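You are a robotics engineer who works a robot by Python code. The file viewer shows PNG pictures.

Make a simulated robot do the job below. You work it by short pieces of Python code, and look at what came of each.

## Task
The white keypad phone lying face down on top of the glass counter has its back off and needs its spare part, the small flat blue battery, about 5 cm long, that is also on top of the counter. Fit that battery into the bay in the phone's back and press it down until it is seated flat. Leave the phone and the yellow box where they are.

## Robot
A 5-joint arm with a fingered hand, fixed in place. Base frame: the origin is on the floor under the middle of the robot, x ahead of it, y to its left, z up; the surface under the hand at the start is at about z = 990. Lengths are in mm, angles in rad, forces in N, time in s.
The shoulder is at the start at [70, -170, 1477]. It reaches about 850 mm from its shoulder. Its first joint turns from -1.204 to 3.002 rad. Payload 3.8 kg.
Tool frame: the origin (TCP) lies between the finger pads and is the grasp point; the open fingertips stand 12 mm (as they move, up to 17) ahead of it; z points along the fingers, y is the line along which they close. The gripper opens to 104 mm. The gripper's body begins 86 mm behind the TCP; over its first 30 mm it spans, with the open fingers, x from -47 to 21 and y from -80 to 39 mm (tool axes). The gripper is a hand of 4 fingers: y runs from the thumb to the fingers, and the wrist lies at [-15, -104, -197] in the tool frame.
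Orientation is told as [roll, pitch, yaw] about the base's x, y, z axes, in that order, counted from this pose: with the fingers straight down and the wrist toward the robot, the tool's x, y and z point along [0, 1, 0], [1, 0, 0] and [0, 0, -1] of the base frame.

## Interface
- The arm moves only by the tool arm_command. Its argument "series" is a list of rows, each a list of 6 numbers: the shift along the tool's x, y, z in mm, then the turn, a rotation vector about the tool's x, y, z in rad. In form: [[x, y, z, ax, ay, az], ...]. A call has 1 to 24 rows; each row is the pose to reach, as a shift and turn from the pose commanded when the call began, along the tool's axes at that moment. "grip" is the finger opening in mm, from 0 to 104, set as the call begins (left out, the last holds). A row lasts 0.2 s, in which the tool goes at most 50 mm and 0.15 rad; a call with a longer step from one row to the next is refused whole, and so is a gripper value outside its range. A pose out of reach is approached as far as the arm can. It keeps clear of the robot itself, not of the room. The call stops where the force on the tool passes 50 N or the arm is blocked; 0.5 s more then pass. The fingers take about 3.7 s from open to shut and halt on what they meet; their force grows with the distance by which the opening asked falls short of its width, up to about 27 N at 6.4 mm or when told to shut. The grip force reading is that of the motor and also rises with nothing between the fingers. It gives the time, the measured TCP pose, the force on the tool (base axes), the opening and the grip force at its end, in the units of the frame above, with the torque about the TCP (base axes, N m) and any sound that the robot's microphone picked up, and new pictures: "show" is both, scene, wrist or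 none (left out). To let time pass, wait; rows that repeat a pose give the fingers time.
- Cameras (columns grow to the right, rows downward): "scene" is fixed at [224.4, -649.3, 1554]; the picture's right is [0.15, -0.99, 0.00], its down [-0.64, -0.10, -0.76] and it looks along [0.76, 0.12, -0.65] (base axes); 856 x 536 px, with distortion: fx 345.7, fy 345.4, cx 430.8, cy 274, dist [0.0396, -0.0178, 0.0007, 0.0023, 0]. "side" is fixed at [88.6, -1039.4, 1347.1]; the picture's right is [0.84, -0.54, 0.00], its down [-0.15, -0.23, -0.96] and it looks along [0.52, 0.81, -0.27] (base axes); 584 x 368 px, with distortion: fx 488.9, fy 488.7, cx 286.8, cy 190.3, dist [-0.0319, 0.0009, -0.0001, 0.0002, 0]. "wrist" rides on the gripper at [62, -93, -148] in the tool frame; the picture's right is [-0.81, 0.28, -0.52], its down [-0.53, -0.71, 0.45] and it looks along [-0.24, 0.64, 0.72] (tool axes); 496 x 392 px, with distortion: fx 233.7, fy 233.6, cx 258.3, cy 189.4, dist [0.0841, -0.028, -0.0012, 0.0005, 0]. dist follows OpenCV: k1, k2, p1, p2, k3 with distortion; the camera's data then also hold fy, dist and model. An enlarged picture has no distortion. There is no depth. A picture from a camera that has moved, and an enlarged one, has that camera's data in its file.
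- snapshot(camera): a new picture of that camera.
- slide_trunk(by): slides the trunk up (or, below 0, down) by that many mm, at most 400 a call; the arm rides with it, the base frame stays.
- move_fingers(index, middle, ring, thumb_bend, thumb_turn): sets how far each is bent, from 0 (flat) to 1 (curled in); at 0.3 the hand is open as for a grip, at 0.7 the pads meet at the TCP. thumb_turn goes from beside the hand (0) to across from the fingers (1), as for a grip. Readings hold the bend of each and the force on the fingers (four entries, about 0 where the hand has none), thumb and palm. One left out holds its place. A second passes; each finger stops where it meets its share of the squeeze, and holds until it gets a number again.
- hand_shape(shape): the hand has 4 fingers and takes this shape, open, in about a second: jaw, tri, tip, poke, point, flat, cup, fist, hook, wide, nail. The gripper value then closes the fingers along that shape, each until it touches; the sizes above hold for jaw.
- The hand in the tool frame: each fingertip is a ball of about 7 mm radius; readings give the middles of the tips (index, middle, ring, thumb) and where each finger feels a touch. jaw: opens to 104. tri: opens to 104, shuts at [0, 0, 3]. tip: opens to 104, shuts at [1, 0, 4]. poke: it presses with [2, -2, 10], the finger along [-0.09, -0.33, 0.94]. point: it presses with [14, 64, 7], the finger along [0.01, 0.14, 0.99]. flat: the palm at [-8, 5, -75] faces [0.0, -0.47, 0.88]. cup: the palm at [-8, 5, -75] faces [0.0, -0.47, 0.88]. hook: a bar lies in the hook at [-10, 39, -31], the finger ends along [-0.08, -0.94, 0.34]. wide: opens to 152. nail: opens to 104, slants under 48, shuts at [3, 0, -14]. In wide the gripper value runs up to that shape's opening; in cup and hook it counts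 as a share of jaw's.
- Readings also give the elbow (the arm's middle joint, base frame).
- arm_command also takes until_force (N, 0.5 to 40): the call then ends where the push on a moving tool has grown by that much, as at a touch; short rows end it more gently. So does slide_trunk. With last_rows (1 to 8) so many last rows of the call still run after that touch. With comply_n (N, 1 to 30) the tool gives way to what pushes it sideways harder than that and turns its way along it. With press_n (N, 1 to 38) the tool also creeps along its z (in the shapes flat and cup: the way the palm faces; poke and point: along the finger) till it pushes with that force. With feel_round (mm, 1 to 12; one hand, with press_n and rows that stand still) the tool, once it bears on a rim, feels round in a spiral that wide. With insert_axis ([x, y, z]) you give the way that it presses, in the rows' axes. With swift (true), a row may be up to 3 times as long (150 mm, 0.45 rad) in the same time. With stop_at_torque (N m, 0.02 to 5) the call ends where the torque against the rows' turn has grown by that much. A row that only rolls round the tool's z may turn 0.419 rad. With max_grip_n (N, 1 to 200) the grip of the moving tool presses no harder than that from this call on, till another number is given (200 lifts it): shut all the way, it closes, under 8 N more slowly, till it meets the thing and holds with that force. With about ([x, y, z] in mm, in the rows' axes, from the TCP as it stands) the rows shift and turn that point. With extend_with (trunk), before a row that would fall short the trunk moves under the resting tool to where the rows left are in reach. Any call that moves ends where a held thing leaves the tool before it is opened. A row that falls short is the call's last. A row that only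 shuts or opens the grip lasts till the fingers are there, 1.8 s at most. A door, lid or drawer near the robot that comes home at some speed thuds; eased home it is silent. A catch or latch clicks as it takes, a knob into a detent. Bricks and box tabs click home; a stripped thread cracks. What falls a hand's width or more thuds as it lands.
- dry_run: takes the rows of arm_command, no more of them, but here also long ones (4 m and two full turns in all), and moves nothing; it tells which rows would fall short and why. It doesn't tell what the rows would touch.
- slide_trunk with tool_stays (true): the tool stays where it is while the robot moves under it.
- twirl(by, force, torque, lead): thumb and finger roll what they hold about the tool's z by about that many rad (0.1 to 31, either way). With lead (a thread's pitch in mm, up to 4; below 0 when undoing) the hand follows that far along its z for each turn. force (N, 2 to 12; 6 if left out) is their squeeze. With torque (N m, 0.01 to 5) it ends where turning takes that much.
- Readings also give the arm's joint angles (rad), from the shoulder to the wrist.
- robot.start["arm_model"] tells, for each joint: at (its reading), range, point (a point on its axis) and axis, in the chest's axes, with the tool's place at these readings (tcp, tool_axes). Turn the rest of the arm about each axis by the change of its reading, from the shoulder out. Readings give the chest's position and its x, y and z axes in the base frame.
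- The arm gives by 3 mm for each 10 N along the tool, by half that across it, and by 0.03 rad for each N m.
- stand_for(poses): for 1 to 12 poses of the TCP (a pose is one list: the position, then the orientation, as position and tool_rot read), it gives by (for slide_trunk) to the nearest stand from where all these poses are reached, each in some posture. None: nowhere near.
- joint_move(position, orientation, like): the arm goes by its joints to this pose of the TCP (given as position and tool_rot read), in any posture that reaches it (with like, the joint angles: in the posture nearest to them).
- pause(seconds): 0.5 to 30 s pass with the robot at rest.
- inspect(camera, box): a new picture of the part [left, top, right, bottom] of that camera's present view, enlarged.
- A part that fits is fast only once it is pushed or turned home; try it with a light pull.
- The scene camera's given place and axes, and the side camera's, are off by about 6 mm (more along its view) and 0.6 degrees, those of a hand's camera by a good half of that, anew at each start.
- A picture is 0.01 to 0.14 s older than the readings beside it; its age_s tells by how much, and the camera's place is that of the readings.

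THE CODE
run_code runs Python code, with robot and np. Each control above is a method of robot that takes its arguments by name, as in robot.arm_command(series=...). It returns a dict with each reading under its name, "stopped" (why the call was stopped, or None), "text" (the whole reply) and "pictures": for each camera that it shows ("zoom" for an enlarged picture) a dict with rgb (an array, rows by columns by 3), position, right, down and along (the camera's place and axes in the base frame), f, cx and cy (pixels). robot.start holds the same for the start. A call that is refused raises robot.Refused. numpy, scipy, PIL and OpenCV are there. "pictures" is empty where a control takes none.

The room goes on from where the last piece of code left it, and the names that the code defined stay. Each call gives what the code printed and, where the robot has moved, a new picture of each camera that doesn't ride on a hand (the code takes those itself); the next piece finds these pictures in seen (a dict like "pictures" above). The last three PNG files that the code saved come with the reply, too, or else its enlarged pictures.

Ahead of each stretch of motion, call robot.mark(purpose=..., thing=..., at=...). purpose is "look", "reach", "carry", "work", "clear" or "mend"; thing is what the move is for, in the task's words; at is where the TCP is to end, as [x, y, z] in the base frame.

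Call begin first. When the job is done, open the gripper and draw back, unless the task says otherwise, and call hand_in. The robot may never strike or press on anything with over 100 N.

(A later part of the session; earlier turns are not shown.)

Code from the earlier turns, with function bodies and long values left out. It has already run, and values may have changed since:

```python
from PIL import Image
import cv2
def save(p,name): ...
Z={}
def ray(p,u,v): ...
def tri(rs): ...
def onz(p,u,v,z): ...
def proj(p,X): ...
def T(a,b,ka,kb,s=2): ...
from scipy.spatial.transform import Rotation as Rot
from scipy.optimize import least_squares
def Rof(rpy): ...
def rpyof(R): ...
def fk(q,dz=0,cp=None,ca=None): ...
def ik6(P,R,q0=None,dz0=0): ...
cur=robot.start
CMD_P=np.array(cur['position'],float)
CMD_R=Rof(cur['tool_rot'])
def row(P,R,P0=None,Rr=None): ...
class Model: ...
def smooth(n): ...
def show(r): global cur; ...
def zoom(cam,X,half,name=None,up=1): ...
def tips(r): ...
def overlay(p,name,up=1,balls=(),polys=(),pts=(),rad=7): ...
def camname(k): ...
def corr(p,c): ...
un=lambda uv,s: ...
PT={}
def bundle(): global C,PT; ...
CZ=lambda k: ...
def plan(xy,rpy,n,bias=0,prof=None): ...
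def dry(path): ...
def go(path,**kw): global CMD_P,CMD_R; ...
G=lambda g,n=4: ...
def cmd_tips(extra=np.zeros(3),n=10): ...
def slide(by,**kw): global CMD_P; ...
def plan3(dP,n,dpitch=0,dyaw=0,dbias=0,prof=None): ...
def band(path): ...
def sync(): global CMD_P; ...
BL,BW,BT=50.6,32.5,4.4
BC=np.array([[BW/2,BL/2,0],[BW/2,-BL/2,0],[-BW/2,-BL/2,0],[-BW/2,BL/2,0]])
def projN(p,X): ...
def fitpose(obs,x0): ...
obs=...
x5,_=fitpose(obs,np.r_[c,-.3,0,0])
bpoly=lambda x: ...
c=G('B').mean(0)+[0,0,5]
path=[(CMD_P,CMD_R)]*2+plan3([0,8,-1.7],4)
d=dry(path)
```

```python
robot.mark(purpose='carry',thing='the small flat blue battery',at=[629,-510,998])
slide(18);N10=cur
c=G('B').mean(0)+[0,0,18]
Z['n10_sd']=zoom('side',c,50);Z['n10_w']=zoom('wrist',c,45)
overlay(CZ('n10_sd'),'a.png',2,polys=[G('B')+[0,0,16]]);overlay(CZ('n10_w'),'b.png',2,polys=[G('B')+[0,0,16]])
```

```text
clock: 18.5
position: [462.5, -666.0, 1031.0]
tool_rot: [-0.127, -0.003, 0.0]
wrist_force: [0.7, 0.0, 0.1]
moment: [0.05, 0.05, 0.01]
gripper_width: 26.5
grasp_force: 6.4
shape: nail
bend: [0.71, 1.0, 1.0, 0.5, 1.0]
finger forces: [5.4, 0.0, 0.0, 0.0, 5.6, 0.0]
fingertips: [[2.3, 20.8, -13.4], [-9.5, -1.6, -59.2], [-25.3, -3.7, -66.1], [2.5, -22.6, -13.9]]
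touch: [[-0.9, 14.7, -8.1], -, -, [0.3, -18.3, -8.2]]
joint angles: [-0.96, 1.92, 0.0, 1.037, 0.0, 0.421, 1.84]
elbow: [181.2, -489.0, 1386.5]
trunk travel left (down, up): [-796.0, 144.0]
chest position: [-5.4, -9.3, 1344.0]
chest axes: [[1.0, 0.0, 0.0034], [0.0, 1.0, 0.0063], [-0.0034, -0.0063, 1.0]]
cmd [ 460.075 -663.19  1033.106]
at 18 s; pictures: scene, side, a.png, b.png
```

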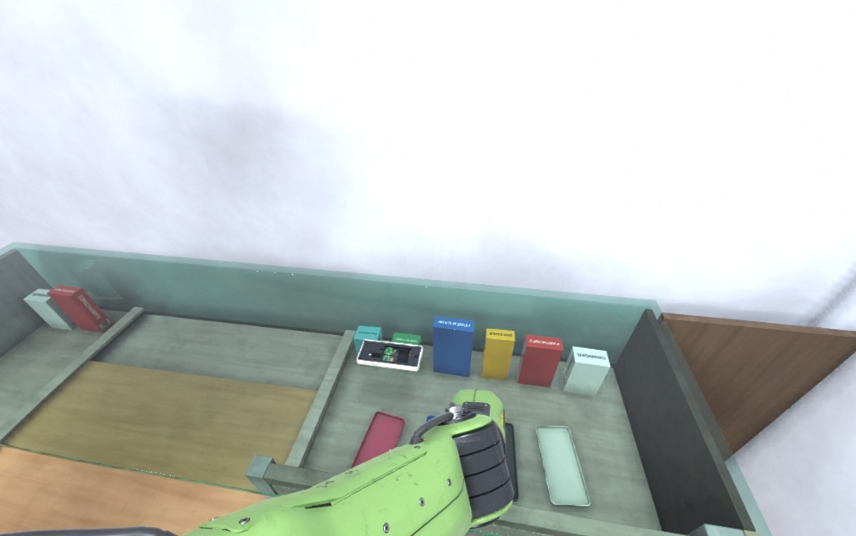

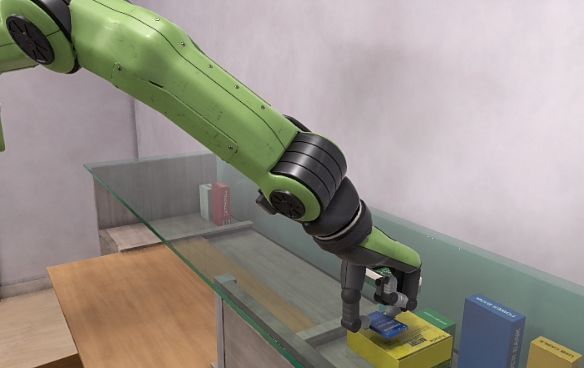

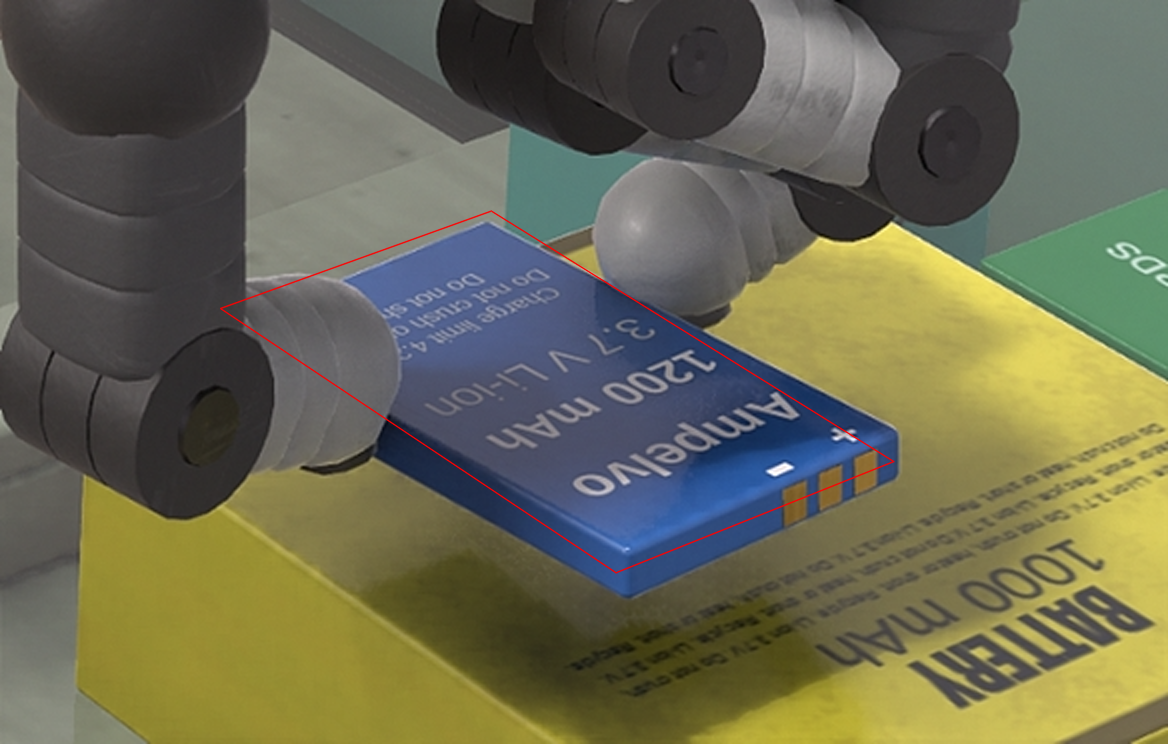

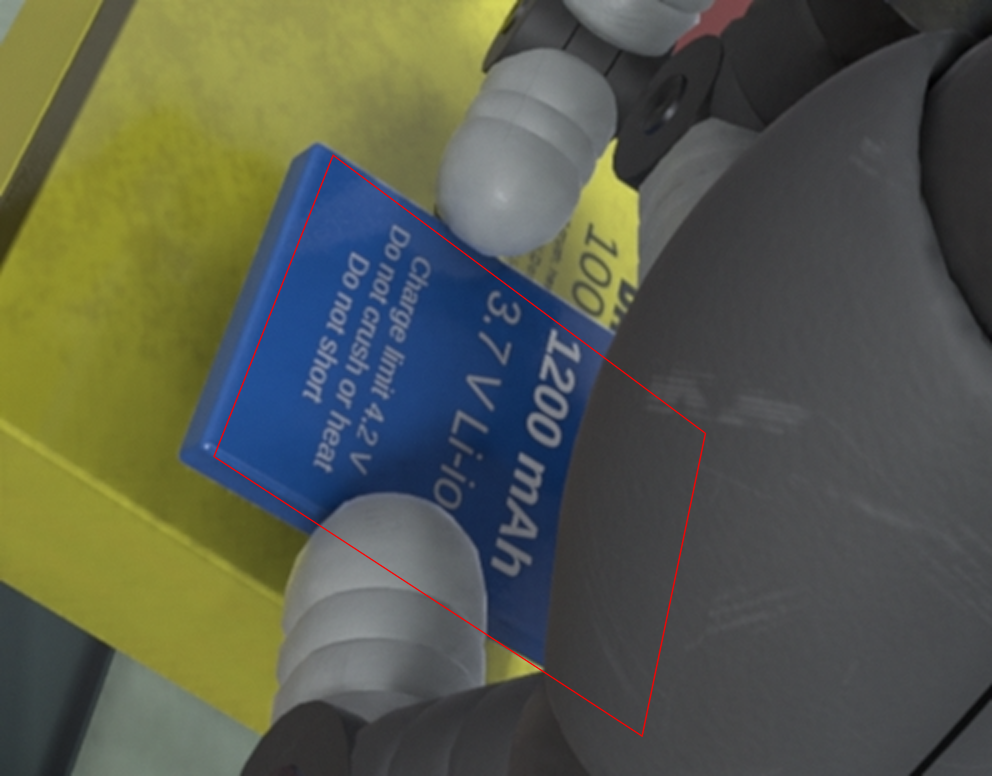

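```python
RES=12.
def Rx(x): return Rot.from_euler('xyz',x[3:]).as_matrix()
def grid(hx,hy,z=0):
    ys=(hy-(np.arange(int(2*hy*RES))+.5)/RES);xs=(hx-(np.arange(int(2*hx*RES))+.5)/RES)
    X,Yy=np.meshgrid(xs,ys,indexing='ij');return np.stack([X,Yy,np.full_like(X,z)],-1)
def rect(p,x,g):
    uv=projN(p,x[:3]+g@Rx(x).T).astype('float32')
    return cv2.remap(p['rgb'].astype('uint8'),uv[...,0],uv[...,1],cv2.INTER_CUBIC)
gb=grid(20,30);xB=np.r_[G('B').mean(0),0,0,0.0013]
def drawrect(im,hx,hy,a,b,cx=0,cy=0):
    im=im.copy();f=lambda x,y:(int(((hy-y)*RES-.5)*16),int(((hx-x)*RES-.5)*16))
    for (x0,y0,x1,y1) in ((a,b,a,-b),(a,-b,-a,-b),(-a,-b,-a,b),(-a,b,a,b)):
        for s in np.arange(0,1,.1): cv2.line(im,f(cx+x0+(x1-x0)*s,cy+y0+(y1-y0)*s),f(cx+x0+(x1-x0)*(s+.05),cy+y0+(y1-y0)*(s+.05)),(255,0,0),1,cv2.LINE_AA,4)
    return im
ims=[drawrect(rect(CZ(k),xB,gb),20,30,BW/2,BL/2) for k in ('sc_bat','sd_bat','w1_bat','n2_w')]
Image.fromarray(np.vstack([np.hstack(ims[:2]),np.hstack(ims[2:])])).save('a.png')
xP=np.r_[G('Y').mean(0),0,0,0.0041];gp=grid(28,64)
gam=lambda im:(255*(im/255.)**.6).astype('uint8')
gp2=grid(24,32)
ims=[drawrect(gam(rect(CZ(k),xP,gp2)),24,32,17.3,26.15) for k in ('sc_ph','sc_bay','sd_ph','w1_ph')]
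Image.fromarray(np.vstack([np.hstack(ims[:2]),np.hstack(ims[2:])])).save('b.png')
print(xB,xP,G('S',6)-xP[:3])
```

```text
[ 460.806 -671.122 1024.936    0.       0.       0.001] [ 628.479 -513.558 1001.328    0.       0.       0.004] [[ 20.606  65.825   0.581]
 [-21.918  65.795   0.585]
 [ 20.527   0.543   0.588]
 [-21.391   0.586   0.592]
 [ 21.032 -37.918   0.601]
 [-21.49  -37.822   0.587]]
at 18 s; pictures: a.png, b.png
```

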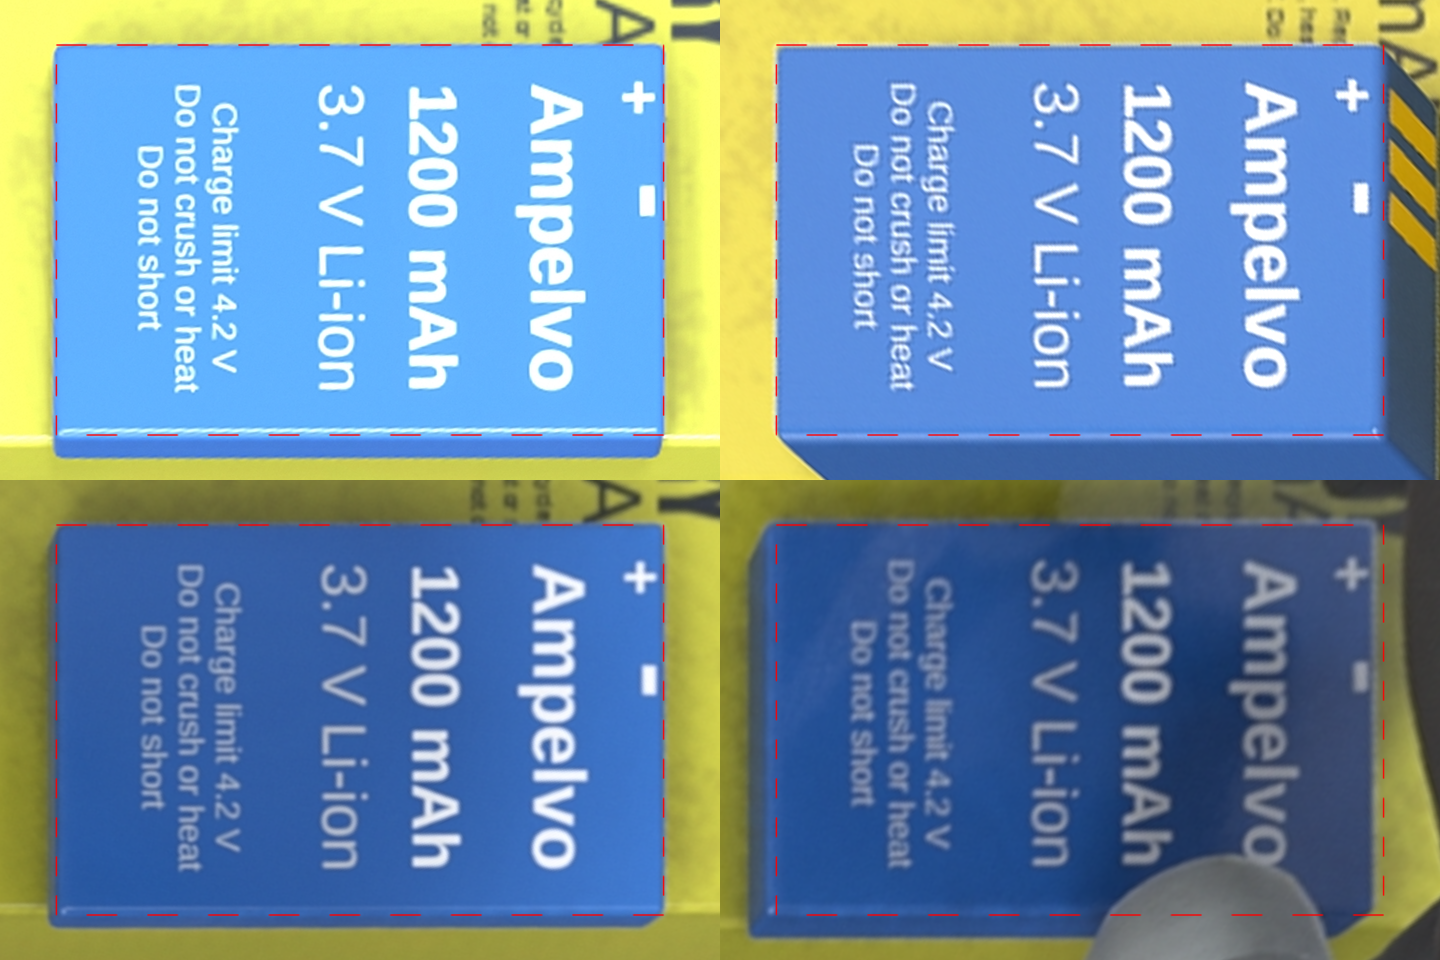

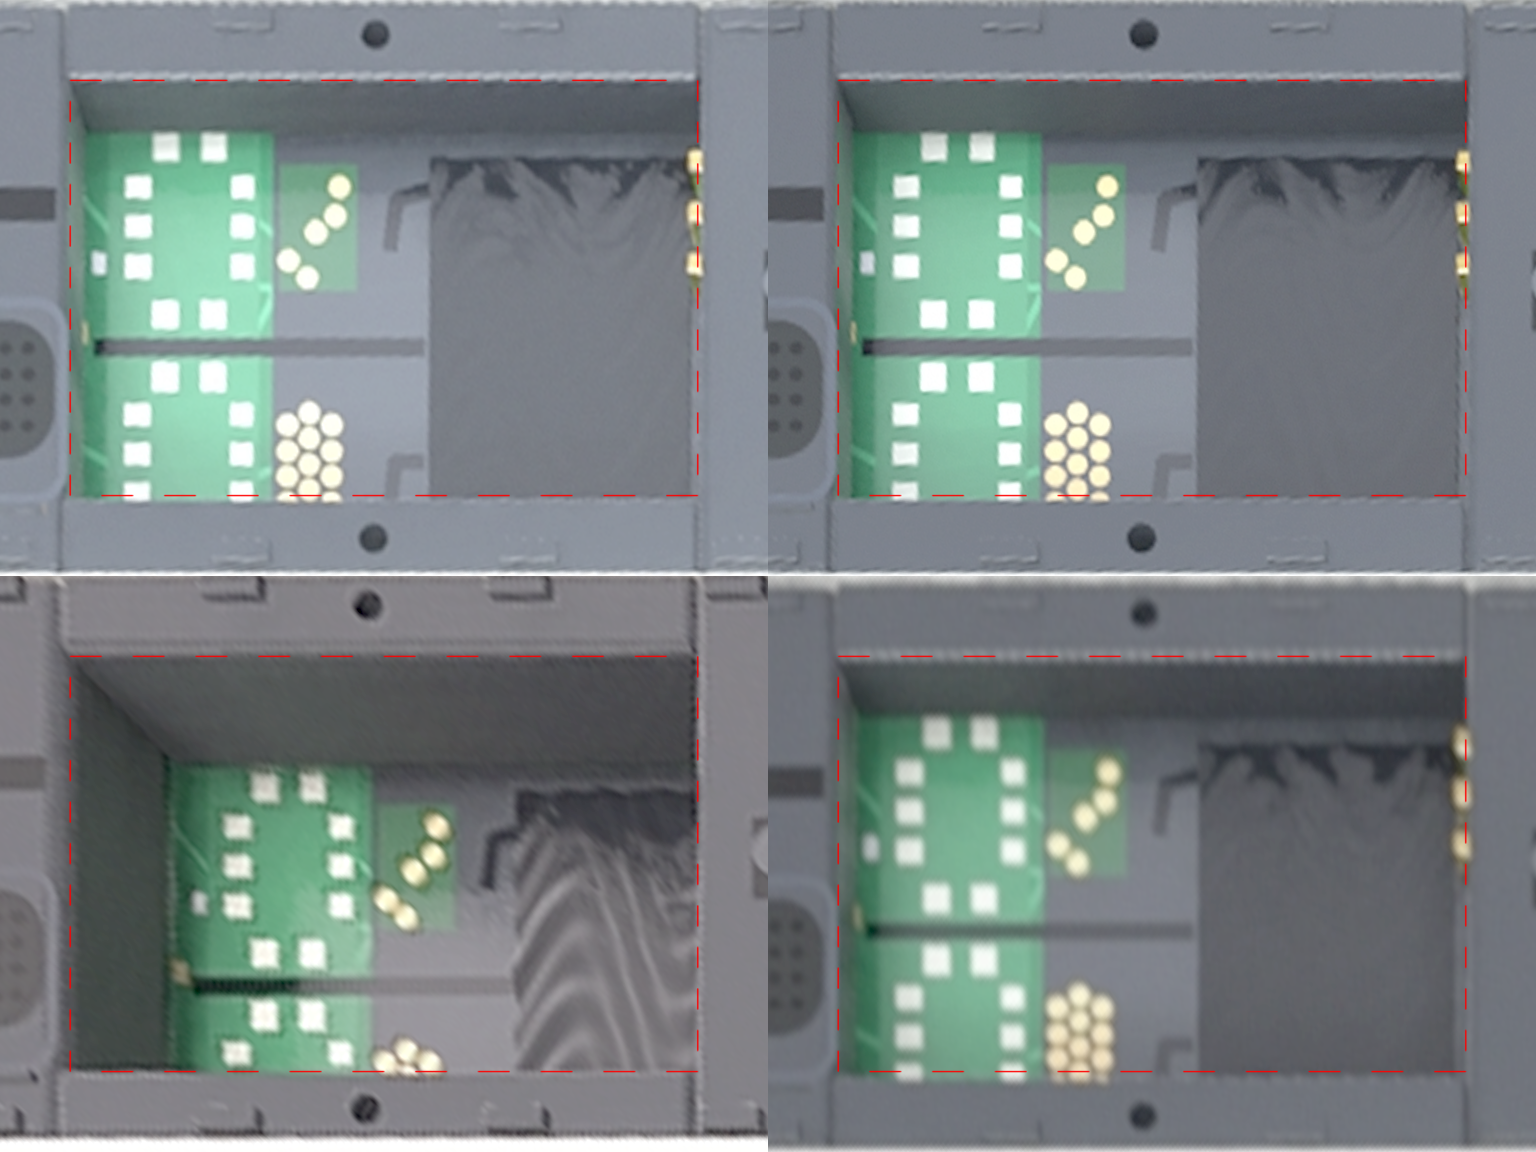

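```python
xB[2]+=.4
def feat(im):
    g=im[...,0].astype('float32');return cv2.GaussianBlur(g,(0,0),2)-cv2.GaussianBlur(g,(0,0),12)
TB=feat(rect(CZ('sc_bat'),xB,gb))
PATCH_B=[(r,c) for c in (175,215,345,435,555) for r in (115,175,235,295,360)]+[(100,622),(200,622)]
def match(p,x,g,T,patches,h=34,s=24,thr=.75,ft=feat):
    F=ft(rect(p,x,g));F=cv2.copyMakeBorder(F,s,s,s,s,cv2.BORDER_CONSTANT);out=[]
    for r,c in patches:
        t=T[r-h:r+h+1,c-h:c+h+1];m=cv2.matchTemplate(F[r-h:r+h+1+2*s,c-h:c+h+1+2*s],t,cv2.TM_CCOEFF_NORMED)
        i,j=np.unravel_index(m.argmax(),m.shape)
        if m[i,j]<thr or min(i,j)<1 or max(i,j)>2*s-1: continue
        di=.5*(m[i-1,j]-m[i+1,j])/(m[i-1,j]-2*m[i,j]+m[i+1,j]);dj=.5*(m[i,j-1]-m[i,j+1])/(m[i,j-1]-2*m[i,j]+m[i,j+1])
        Xs=g[r,c]-np.array([i+di-s,j+dj-s,0])/RES
        out.append((p,g[r,c].copy(),proj(p,x[:3]+Rx(x)@Xs)))
    return out
def batpose(ps,x,verbose=True):
    for s in (48,24,12,8):
        o=[match(p,x,gb,TB,PATCH_B,s=s) for p in ps];ob=sum(o,[])
        x,res=fitpose(ob,x);e=np.linalg.norm(res.reshape(-1,2),axis=1)
        ob=[a for a,b in zip(ob,e) if b<max(.3,2.5*np.median(e))];x,res=fitpose(ob,x)
    if verbose: print('battery',x,[len(a) for a in o],'rms',res.std().round(3))
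    return x
batpose([CZ('sc_bat'),CZ('sd_bat'),CZ('w1_bat')],xB)
x9=batpose([CZ('n9_sd'),CZ('n9_w')],xB)
x10=batpose([CZ('n10_sd'),CZ('n10_w')],xB+[1,0,16,-.08,0,0.02])
show(robot.pause(seconds=0.6))
Z['n11_sd']=zoom('side',c,50);Z['n11_w']=zoom('wrist',c,45)
x11=batpose([CZ('n11_sd'),CZ('n11_w')],x10)
overlay(CZ('n11_sd'),'a.png',2,polys=[bpoly(x11)]);overlay(CZ('n11_w'),'b.png',2,polys=[bpoly(x11)])
```

```text
battery [ 460.83  -671.171 1025.33    -0.001    0.002    0.001] [27, 27, 27] rms 0.076
battery [ 461.389 -670.731 1025.083   -0.005   -0.002    0.02 ] [25, 19] rms 0.06
battery [ 462.459 -670.261 1041.162   -0.052   -0.018    0.013] [17, 18] rms 0.219
clock: 19.1
position: [462.6, -666.0, 1031.4]
tool_rot: [-0.127, -0.003, 0.0]
wrist_force: [0.4, -0.4, -0.4]
mean force: [0.0, -0.27, -0.07]
moment: [-0.01, -0.03, 0.01]
gripper_width: 26.5
grasp_force: 5.7
shape: nail
bend: [0.71, 1.0, 1.0, 0.5, 1.0]
finger forces: [5.2, 0.0, 0.1, 0.0, 5.5, 0.1]
fingertips: [[2.3, 20.8, -13.4], [-9.5, -1.6, -59.2], [-25.3, -3.7, -66.1], [2.5, -22.6, -13.9]]
touch: [[-1.2, 15.0, -7.8], -, -, [-0.4, -17.8, -8.2]]
joint angles: [-0.96, 1.92, 0.0, 1.037, 0.0, 0.421, 1.84]
elbow: [181.2, -489.0, 1386.5]
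trunk travel left (down, up): [-796.0, 144.0]
chest position: [-5.5, -9.1, 1344.0]
chest axes: [[1.0, -0.0001, 0.0035], [0.0, 1.0, 0.0062], [-0.0035, -0.0062, 1.0]]
battery [ 462.608 -670.382 1041.524   -0.053   -0.019    0.013] [17, 18] rms 0.211
at 19 s; pictures: scene, side, a.png, b.png
```

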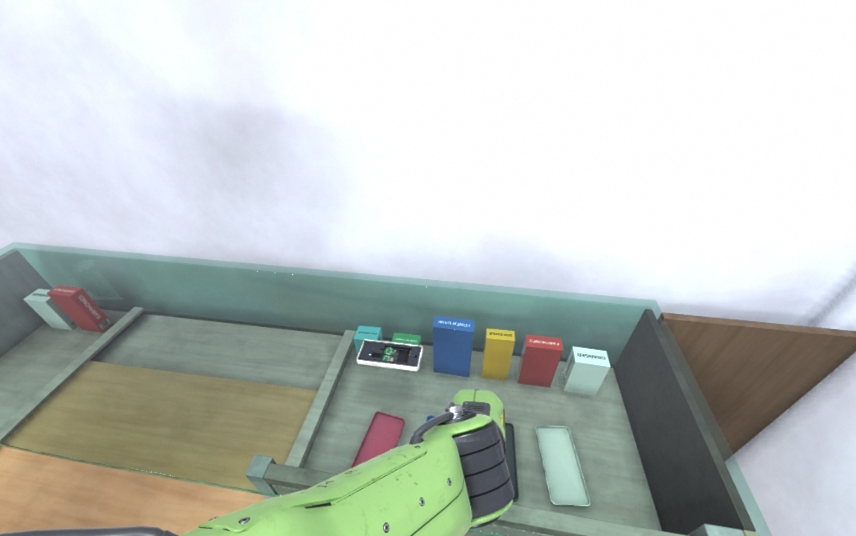

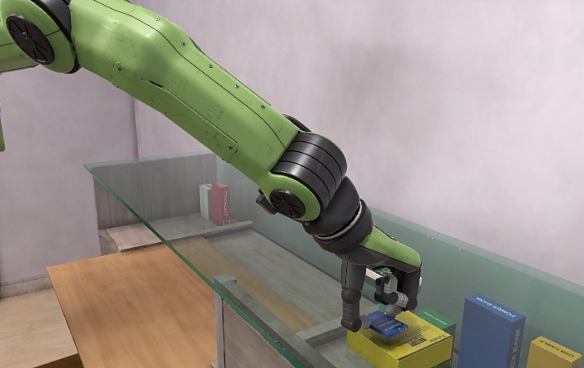

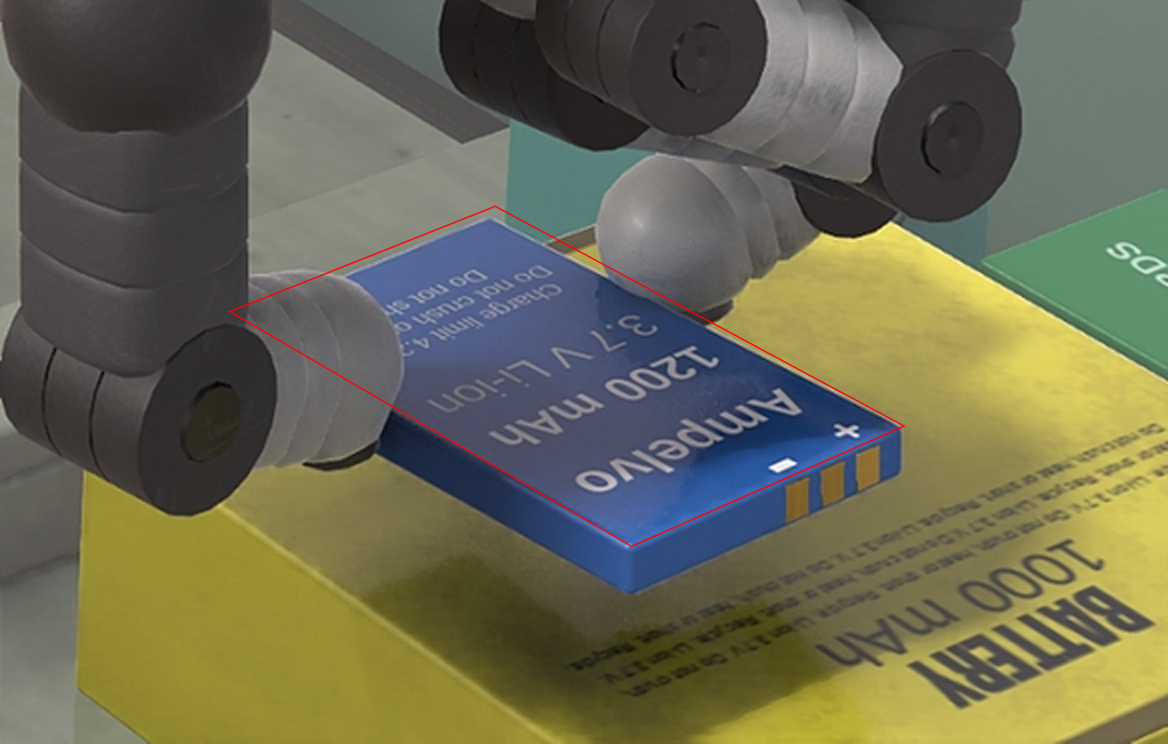

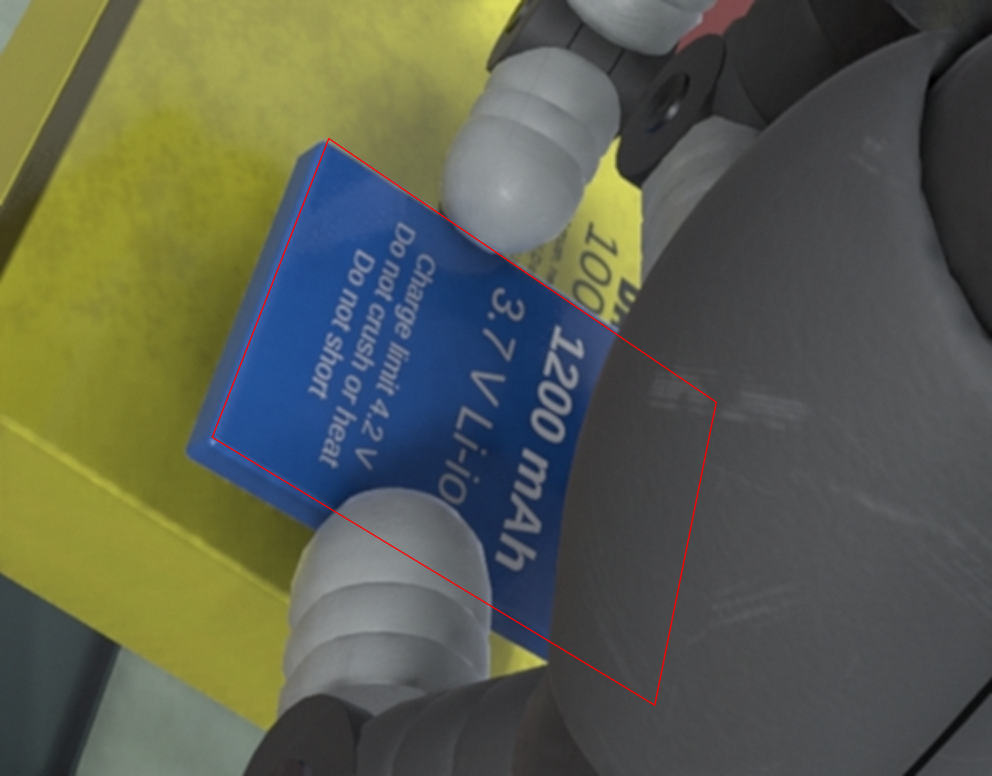

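```python
def fitpose2(obs,x0,free,sig=1.):
    def f(x):
        R=Rx(x[:6]);r=[]
        for p,Xb,uv in obs:
            X=x[:3]+R@Xb-(x[6:9] if p is free else 0);r+=list((proj(p,X)-uv)*((X-p['position'])@p['along'])/p['f'])
        return r+list(x[6:9]*.06/sig)
    o=least_squares(f,np.r_[x0,0,0,0],x_scale=[1,1,1,.03,.03,.03,1,1,1]);return o.x[:6],o.fun[:-3],o.x[6:]
def batpose(ps,x,free=None,sig=1.):
    for s in (48,24,12,8):
        o=[match(p,x,gb,TB,PATCH_B,s=s) for p in ps];ob=sum(o,[])
        x,res,d=fitpose2(ob,x,free,sig);e=np.linalg.norm(res.reshape(-1,2),axis=1)
        ob=[a for a,b in zip(ob,e) if b<max(.2,2.5*np.median(e))];x,res,d=fitpose2(ob,x,free,sig)
    print('battery',x,[len(a) for a in o],'rms',res.std().round(3),'cam shift',d)
    return x
w=CZ('n10_w');x10=batpose([CZ('n10_sd'),w],x10,w)
w=CZ('n11_w');x11=batpose([CZ('n11_sd'),w],x11,w)
Rh=Rof(cur['tool_rot']);Ph=np.array(cur['position'])
bat_in=(Rh.T@(x11[:3]-Ph),Rh.T@Rx(x11));print(bat_in[0])
M=Model(cur)
for ro in (0,.02,.04,.06):
    R=Rof([ro,0.008,-0.012]);print(ro,Rot.from_matrix(R@bat_in[1]).as_euler('xyz'),R@bat_in[0],M.ik(np.array([628.5,-508,997]),R))
```

```text
battery [ 462.161 -670.271 1040.864   -0.072   -0.016    0.022] [24, 0] rms 0.004 cam shift [0. 0. 0.]
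battery [ 462.305 -670.407 1041.254   -0.072   -0.017    0.022] [24, 0] rms 0.005 cam shift [0. 0. 0.]
[-5.62  -0.265 -9.217]
0 [ 0.055 -0.008  0.008] [-0.259 -5.617  9.219] (array([-0.95 ,  2.407,  1.014,  0.539,  2.412]), np.float64(-162.08862108924075))
0.02 [ 0.075 -0.009  0.008] [-0.262 -5.801  9.105] (array([-0.932,  2.406,  0.991,  0.586,  2.423]), np.float64(-175.98758227241865))
0.04 [ 0.095 -0.009  0.007] [-0.265 -5.981  8.987] (array([-0.914,  2.407,  0.963,  0.638,  2.435]), np.float64(-191.50377136854922))
0.06 [ 0.115 -0.01   0.007] [-0.268 -6.16   8.865] (array([-0.895,  2.409,  0.929,  0.696,  2.45 ]), np.float64(-209.48964351767714))
at 19 s; pictures: none, as the robot has not moved
```

```python
def batpose(ps,x,free=None,sig=1.):
    d=np.zeros(3)
    for s in (48,24,12,8):
        o=[match(p,x-np.r_[d,0,0,0]*(p is free),gb,TB,PATCH_B,s=s) for p in ps];ob=sum(o,[])
        x,res,d=fitpose2(ob,x,free,sig);e=np.linalg.norm(res.reshape(-1,2),axis=1)
        ob=[a for a,b in zip(ob,e) if b<max(.2,2.5*np.median(e))];x,res,d=fitpose2(ob,x,free,sig)
    print('battery',x,[len(a) for a in o],'rms',res.std().round(3),'cam shift',d)
    return x
w=CZ('n11_w');x11=batpose([CZ('n11_sd'),w],x11,w)
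path=plan([628,-506.5],[.035,.012,-.014],14,bias=0)
print(np.array([p for p,R in path]));bd=band(path);print(dry(path),bd)
```

```text
battery [ 462.257 -670.455 1041.294   -0.072   -0.016    0.023] [24, 19] rms 0.008 cam shift [-0.041 -0.511 -1.285]
[[ 462.523 -660.906 1033.905]
 [ 469.377 -654.51  1036.291]
 [ 479.903 -644.688 1040.377]
 [ 493.366 -632.126 1046.357]
 [ 509.033 -617.508 1054.419]
 [ 526.168 -601.519 1064.691]
 [ 544.038 -584.845 1077.22 ]
 [ 561.907 -568.171 1091.929]
 [ 579.042 -552.182 1108.565]
 [ 594.709 -537.564 1126.583]
 [ 608.172 -525.001 1144.959]
 [ 618.698 -515.18  1161.913]
 [ 625.552 -508.784 1174.646]
 [ 628.    -506.5   1179.612]]
every row is in reach [-4.0, -3.0, -2.0, -1.0, 0.0, 1.0, 2.0, 3.0, 4.0, 5.0, 6.0, 7.0, 8.0, 9.0, 10.0]
at 19 s; pictures: scene, side
```

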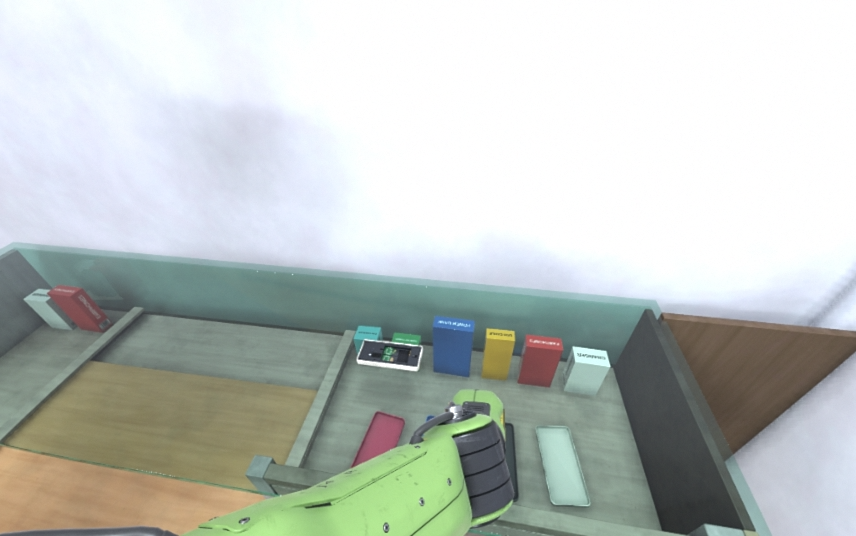

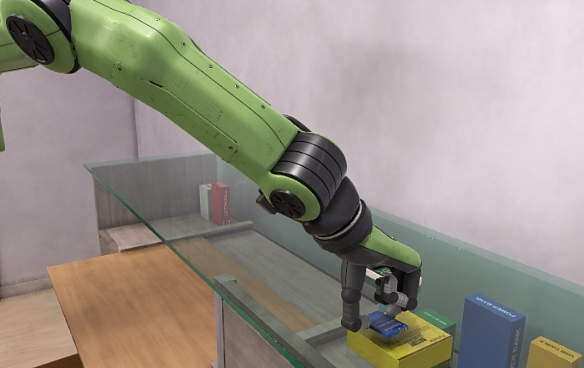

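```python
path=plan([628,-506.5],[.035,.012,-.016],13,bias=4)
def pred():
    Rh=Rof(cur['tool_rot']);return np.r_[np.array(cur['position'])+Rh@bat_in[0],Rot.from_matrix(Rh@bat_in[1]).as_euler('xyz')]
d=dry(path);print(d)
if d.startswith('every'):
    r=go(path);xp=pred();print('pred',xp)
    if r['stopped'] is None and min(r['finger forces'][0],r['finger forces'][4])>2 and np.linalg.norm(xp[:2]-xP[:2])<8:
        slide(round(1009-cur['position'][2],1));xp=pred();print('pred',xp)
    c=xp[:3]-[0,0,8]
    Z['h1_sd']=zoom('side',c,55);Z['h1_w']=zoom('wrist',c+[0,10,0],65);Z['h1_sc']=zoom('scene',c,70)
    overlay(CZ('h1_sd'),'a.png',2,polys=[bpoly(xp)],pts=G('S',6));overlay(CZ('h1_w'),'b.png',2,polys=[bpoly(xp)],pts=G('S',6));overlay(CZ('h1_sc'),'c.png',1,polys=[bpoly(xp)],pts=G('S',6))
```

```text
every row is in reach
clock: 22.8
position: [627.0, -508.8, 1180.6]
tool_rot: [0.033, 0.013, -0.013]
wrist_force: [-0.8, 0.2, -0.4]
moment: [0.01, 0.02, -0.02]
gripper_width: 26.5
grasp_force: 6.0
shape: nail
bend: [0.71, 1.0, 1.0, 0.5, 1.0]
finger forces: [5.3, 0.0, 0.0, 0.0, 5.4, 0.0]
fingertips: [[2.3, 20.8, -13.4], [-9.5, -1.6, -59.2], [-25.3, -3.7, -66.1], [2.5, -22.6, -13.9]]
touch: [[-1.1, 15.8, -7.3], -, -, [0.1, -17.7, -8.1]]
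joint angles: [-0.923, 2.41, 0.0, 0.967, 0.0, 0.625, 2.436]
elbow: [291.4, -397.7, 1471.3]
joints allow a turn about the tool's z of: [0.0, 0.0]
trunk travel left (down, up): [-796.0, 144.0]
chest position: [-4.2, -8.1, 1342.7]
chest axes: [[1.0, 0.0, 0.0035], [0.0, 1.0, 0.0058], [-0.0035, -0.0058, 1.0]]
cmd [ 628.    -506.5   1182.534] [ 0.035  0.012 -0.016]
pred [ 626.775 -514.719 1189.629    0.088   -0.004    0.007]
clock: 25.3
position: [627.8, -507.2, 1011.7]
tool_rot: [0.031, 0.013, -0.014]
wrist_force: [-0.6, 0.5, 0.3]
moment: [0.02, -0.01, 0.01]
gripper_width: 27.2
grasp_force: 5.9
shape: nail
bend: [0.71, 1.0, 1.0, 0.5, 1.0]
finger forces: [7.2, 0.0, 0.0, 0.0, 7.4, 0.0]
fingertips: [[1.8, 21.3, -13.2], [-9.5, -1.6, -59.2], [-25.3, -3.7, -66.1], [1.7, -22.9, -14.5]]
touch: [[-1.0, 16.0, -8.2], -, -, [-2.5, -16.8, -8.5]]
joint angles: [-0.925, 2.409, 0.0, 0.97, 0.0, 0.62, 2.435]
elbow: [287.8, -396.1, 1301.3]
trunk travel left (down, up): [-624.0, 316.0]
chest position: [-4.6, -7.2, 1172.6]
chest axes: [[1.0, -0.0001, 0.0037], [0.0, 1.0, 0.0056], [-0.0037, -0.0056, 1.0]]
cmd [ 626.816 -506.963 1010.529]
pred [ 627.57  -513.1   1020.741    0.086   -0.004    0.006]
at 25 s; pictures: scene, side, a.png, b.png, c.png
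```

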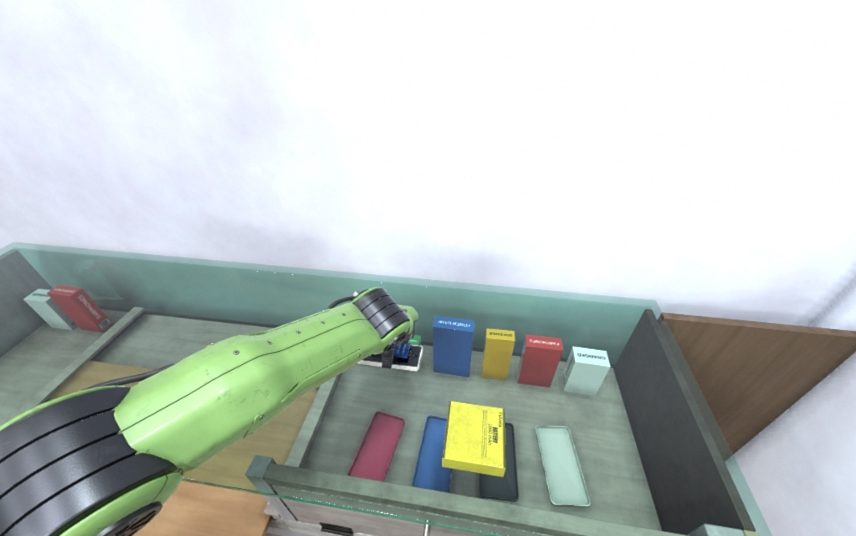

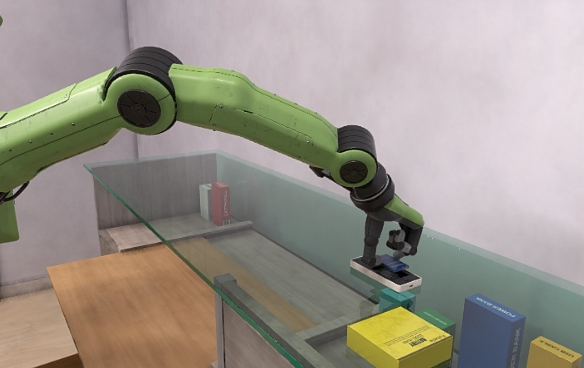

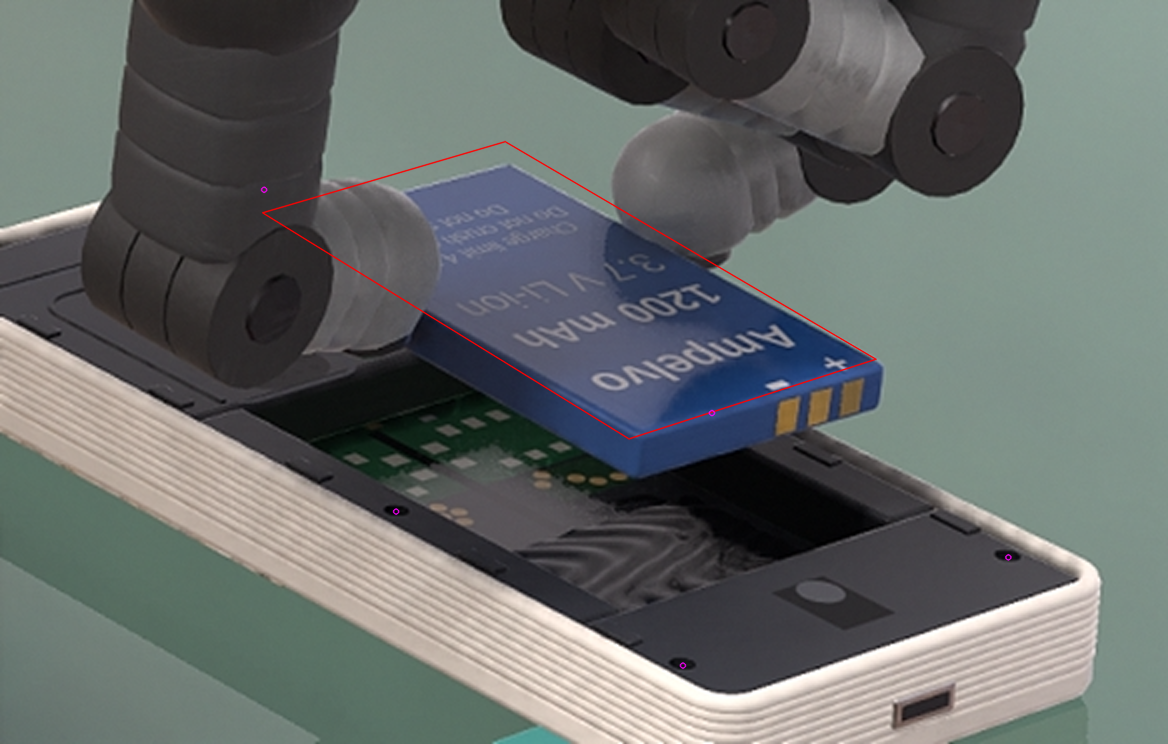

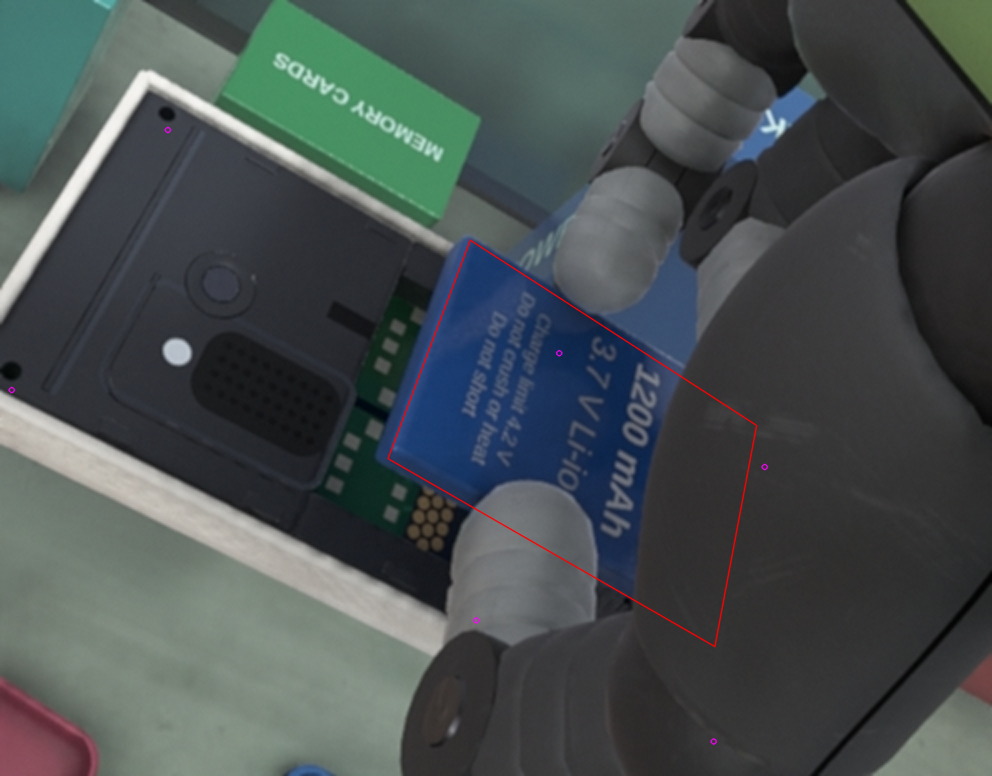

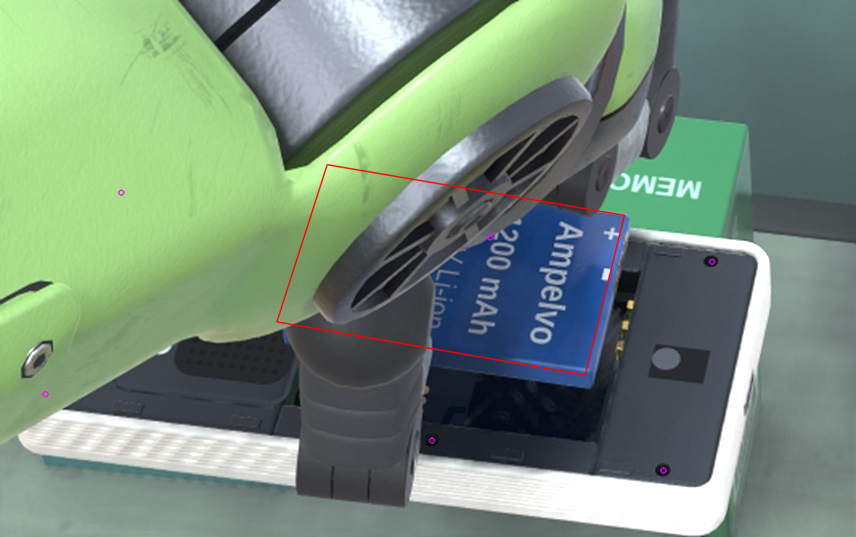

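```python
BT=4.9
def rel(x):
    Rp=Rx(xP);top=(bpoly(x)-xP[:3])@Rp;bot=(bpoly(x)-Rx(x)[:,2]*BT-xP[:3])@Rp
    print('rel centre',(x[:3]-xP[:3])@Rp,'rpy',Rot.from_matrix(Rp.T@Rx(x)).as_euler('xyz'));print('bottom corners (bay is +-17.3, +-26.15)\n',bot)
def scrshift(p,pts):
    def f(d): return np.concatenate([proj(p,PT[n]-d)-uv for n,uv in pts]+[d*.05])
    return least_squares(f,np.zeros(3)).x
w=CZ('h1_w');xh=batpose([CZ('h1_sd'),CZ('h1_sc'),w],xp+[0.5,0,-1.5,-.04,0,0],w,sig=3);rel(xh)
xh2=batpose([CZ('h1_sd'),CZ('h1_sc')],xh);
print('wrist shift by screws',scrshift(w,[('S0',un((166.5,113.5),2)),('S1',un((11,371),2))]))
overlay(CZ('h1_sd'),'a.png',2,polys=[bpoly(xh),bpoly(xh)-Rx(xh)[:,2]*BT],pts=G('S',6))
```

```text
battery [ 627.996 -513.953 1020.156    0.052    0.03     0.014] [24, 12, 19] rms 0.017 cam shift [-1.545 -0.729 -0.644]
rel centre [-0.485 -0.393 18.828] rpy [0.052 0.03  0.01 ]
bottom corners (bay is +-17.3, +-26.15)
 [[ 15.391  25.292  14.773]
 [ 15.826 -25.237  12.131]
 [-16.658 -25.568  13.1  ]
 [-17.093  24.961  15.742]]
battery [ 627.996 -513.953 1020.155    0.052    0.029    0.014] [24, 12] rms 0.02 cam shift [0. 0. 0.]
wrist shift by screws [-1.668 -1.168 -0.814]
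at 25 s; pictures: a.png
```

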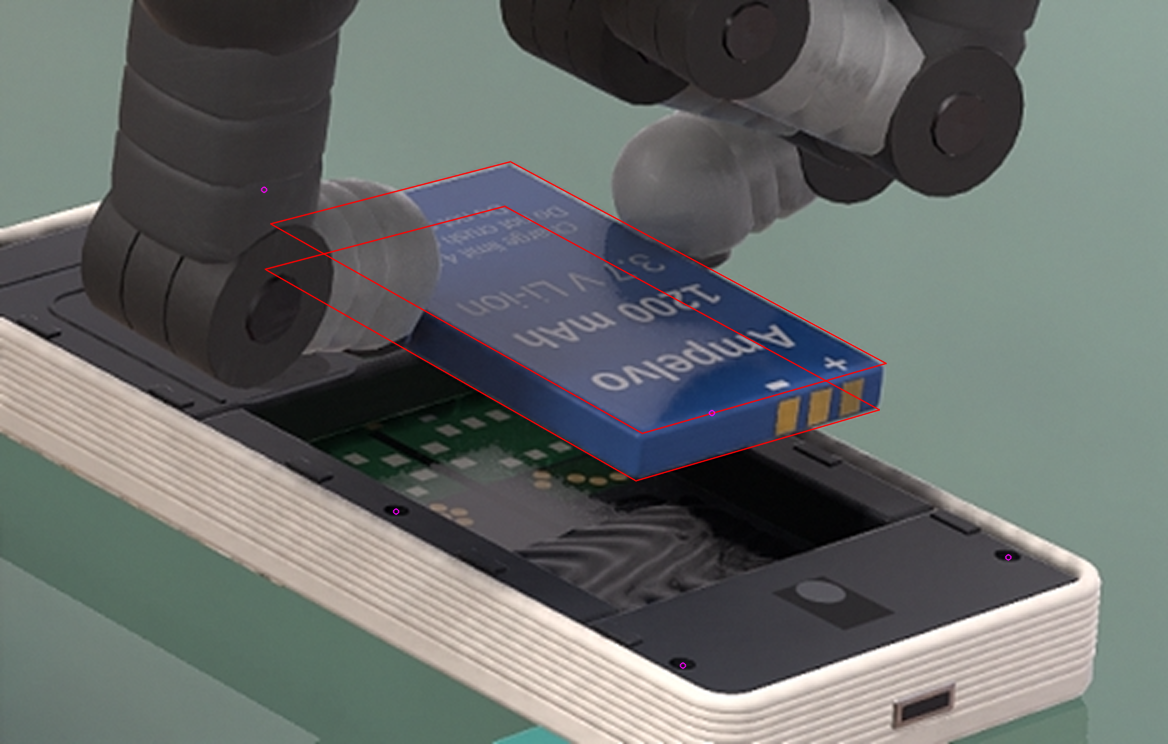

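```python
def look(tag,x0):
    c=x0[:3]-[0,0,4]
    Z[tag+'_sd']=zoom('side',c,48);Z[tag+'_w']=zoom('wrist',c+[0,12,0],65);Z[tag+'_sc']=zoom('scene',c,60)
    w=CZ(tag+'_w');x=batpose([CZ(tag+'_sd'),CZ(tag+'_sc'),w],x0,w,sig=3);rel(x)
    overlay(CZ(tag+'_sd'),'a.png',2,pts=G('S',6));overlay(w,'b.png',2);overlay(CZ(tag+'_sc'),'c.png',1,pts=G('S',6))
    return x
path=plan3([.7,.2,-10.5],5,dpitch=-.024,dyaw=-.009)
d=dry(path);print(d,rpyof(path[-1][1]))
if d.startswith('every'):
    go(path,until_force=3);xh=look('h2',xh+[.5,.2,-10.5,-.013,-.024,-.009])
```

```text
every row is in reach [ 0.02  -0.012 -0.025]
clock: 26.7
position: [628.2, -508.0, 1001.7]
tool_rot: [0.021, -0.01, -0.022]
wrist_force: [0.1, 0.3, -0.1]
moment: [0.02, 0.0, -0.02]
gripper_width: 27.2
grasp_force: 6.4
shape: nail
bend: [0.71, 1.0, 1.0, 0.5, 1.0]
finger forces: [7.2, 0.0, 0.0, 0.1, 7.3, 0.1]
fingertips: [[1.8, 21.3, -13.2], [-9.5, -1.6, -59.2], [-25.3, -3.7, -66.1], [1.7, -22.9, -14.5]]
touch: [[-0.6, 15.9, -8.1], -, -, [-1.9, -16.4, -7.3]]
joint angles: [-0.92, 2.396, 0.0, 1.025, 0.0, 0.545, 2.423]
elbow: [288.0, -399.2, 1297.0]
joints allow a turn about the tool's z of: [0.0, 0.0]
trunk travel left (down, up): [-624.0, 316.0]
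chest position: [-4.4, -7.4, 1172.6]
chest axes: [[1.0, -0.0001, 0.0036], [0.0, 1.0, 0.0059], [-0.0036, -0.0059, 1.0]]
cmd [ 627.516 -506.763 1000.029] [ 0.02  -0.012 -0.025]
battery [ 627.41  -514.187 1009.567    0.04     0.007    0.004] [24, 11, 19] rms 0.023 cam shift [ 0.792 -1.927 -1.592]
rel centre [-1.072 -0.625  8.239] rpy [0.04  0.007 0.   ]
bottom corners (bay is +-17.3, +-26.15)
 [[ 15.147  24.853   4.239]
 [ 15.135 -25.706   2.206]
 [-17.364 -25.708   2.447]
 [-17.352  24.851   4.48 ]]
at 27 s; pictures: scene, side, a.png, b.png, c.png
```

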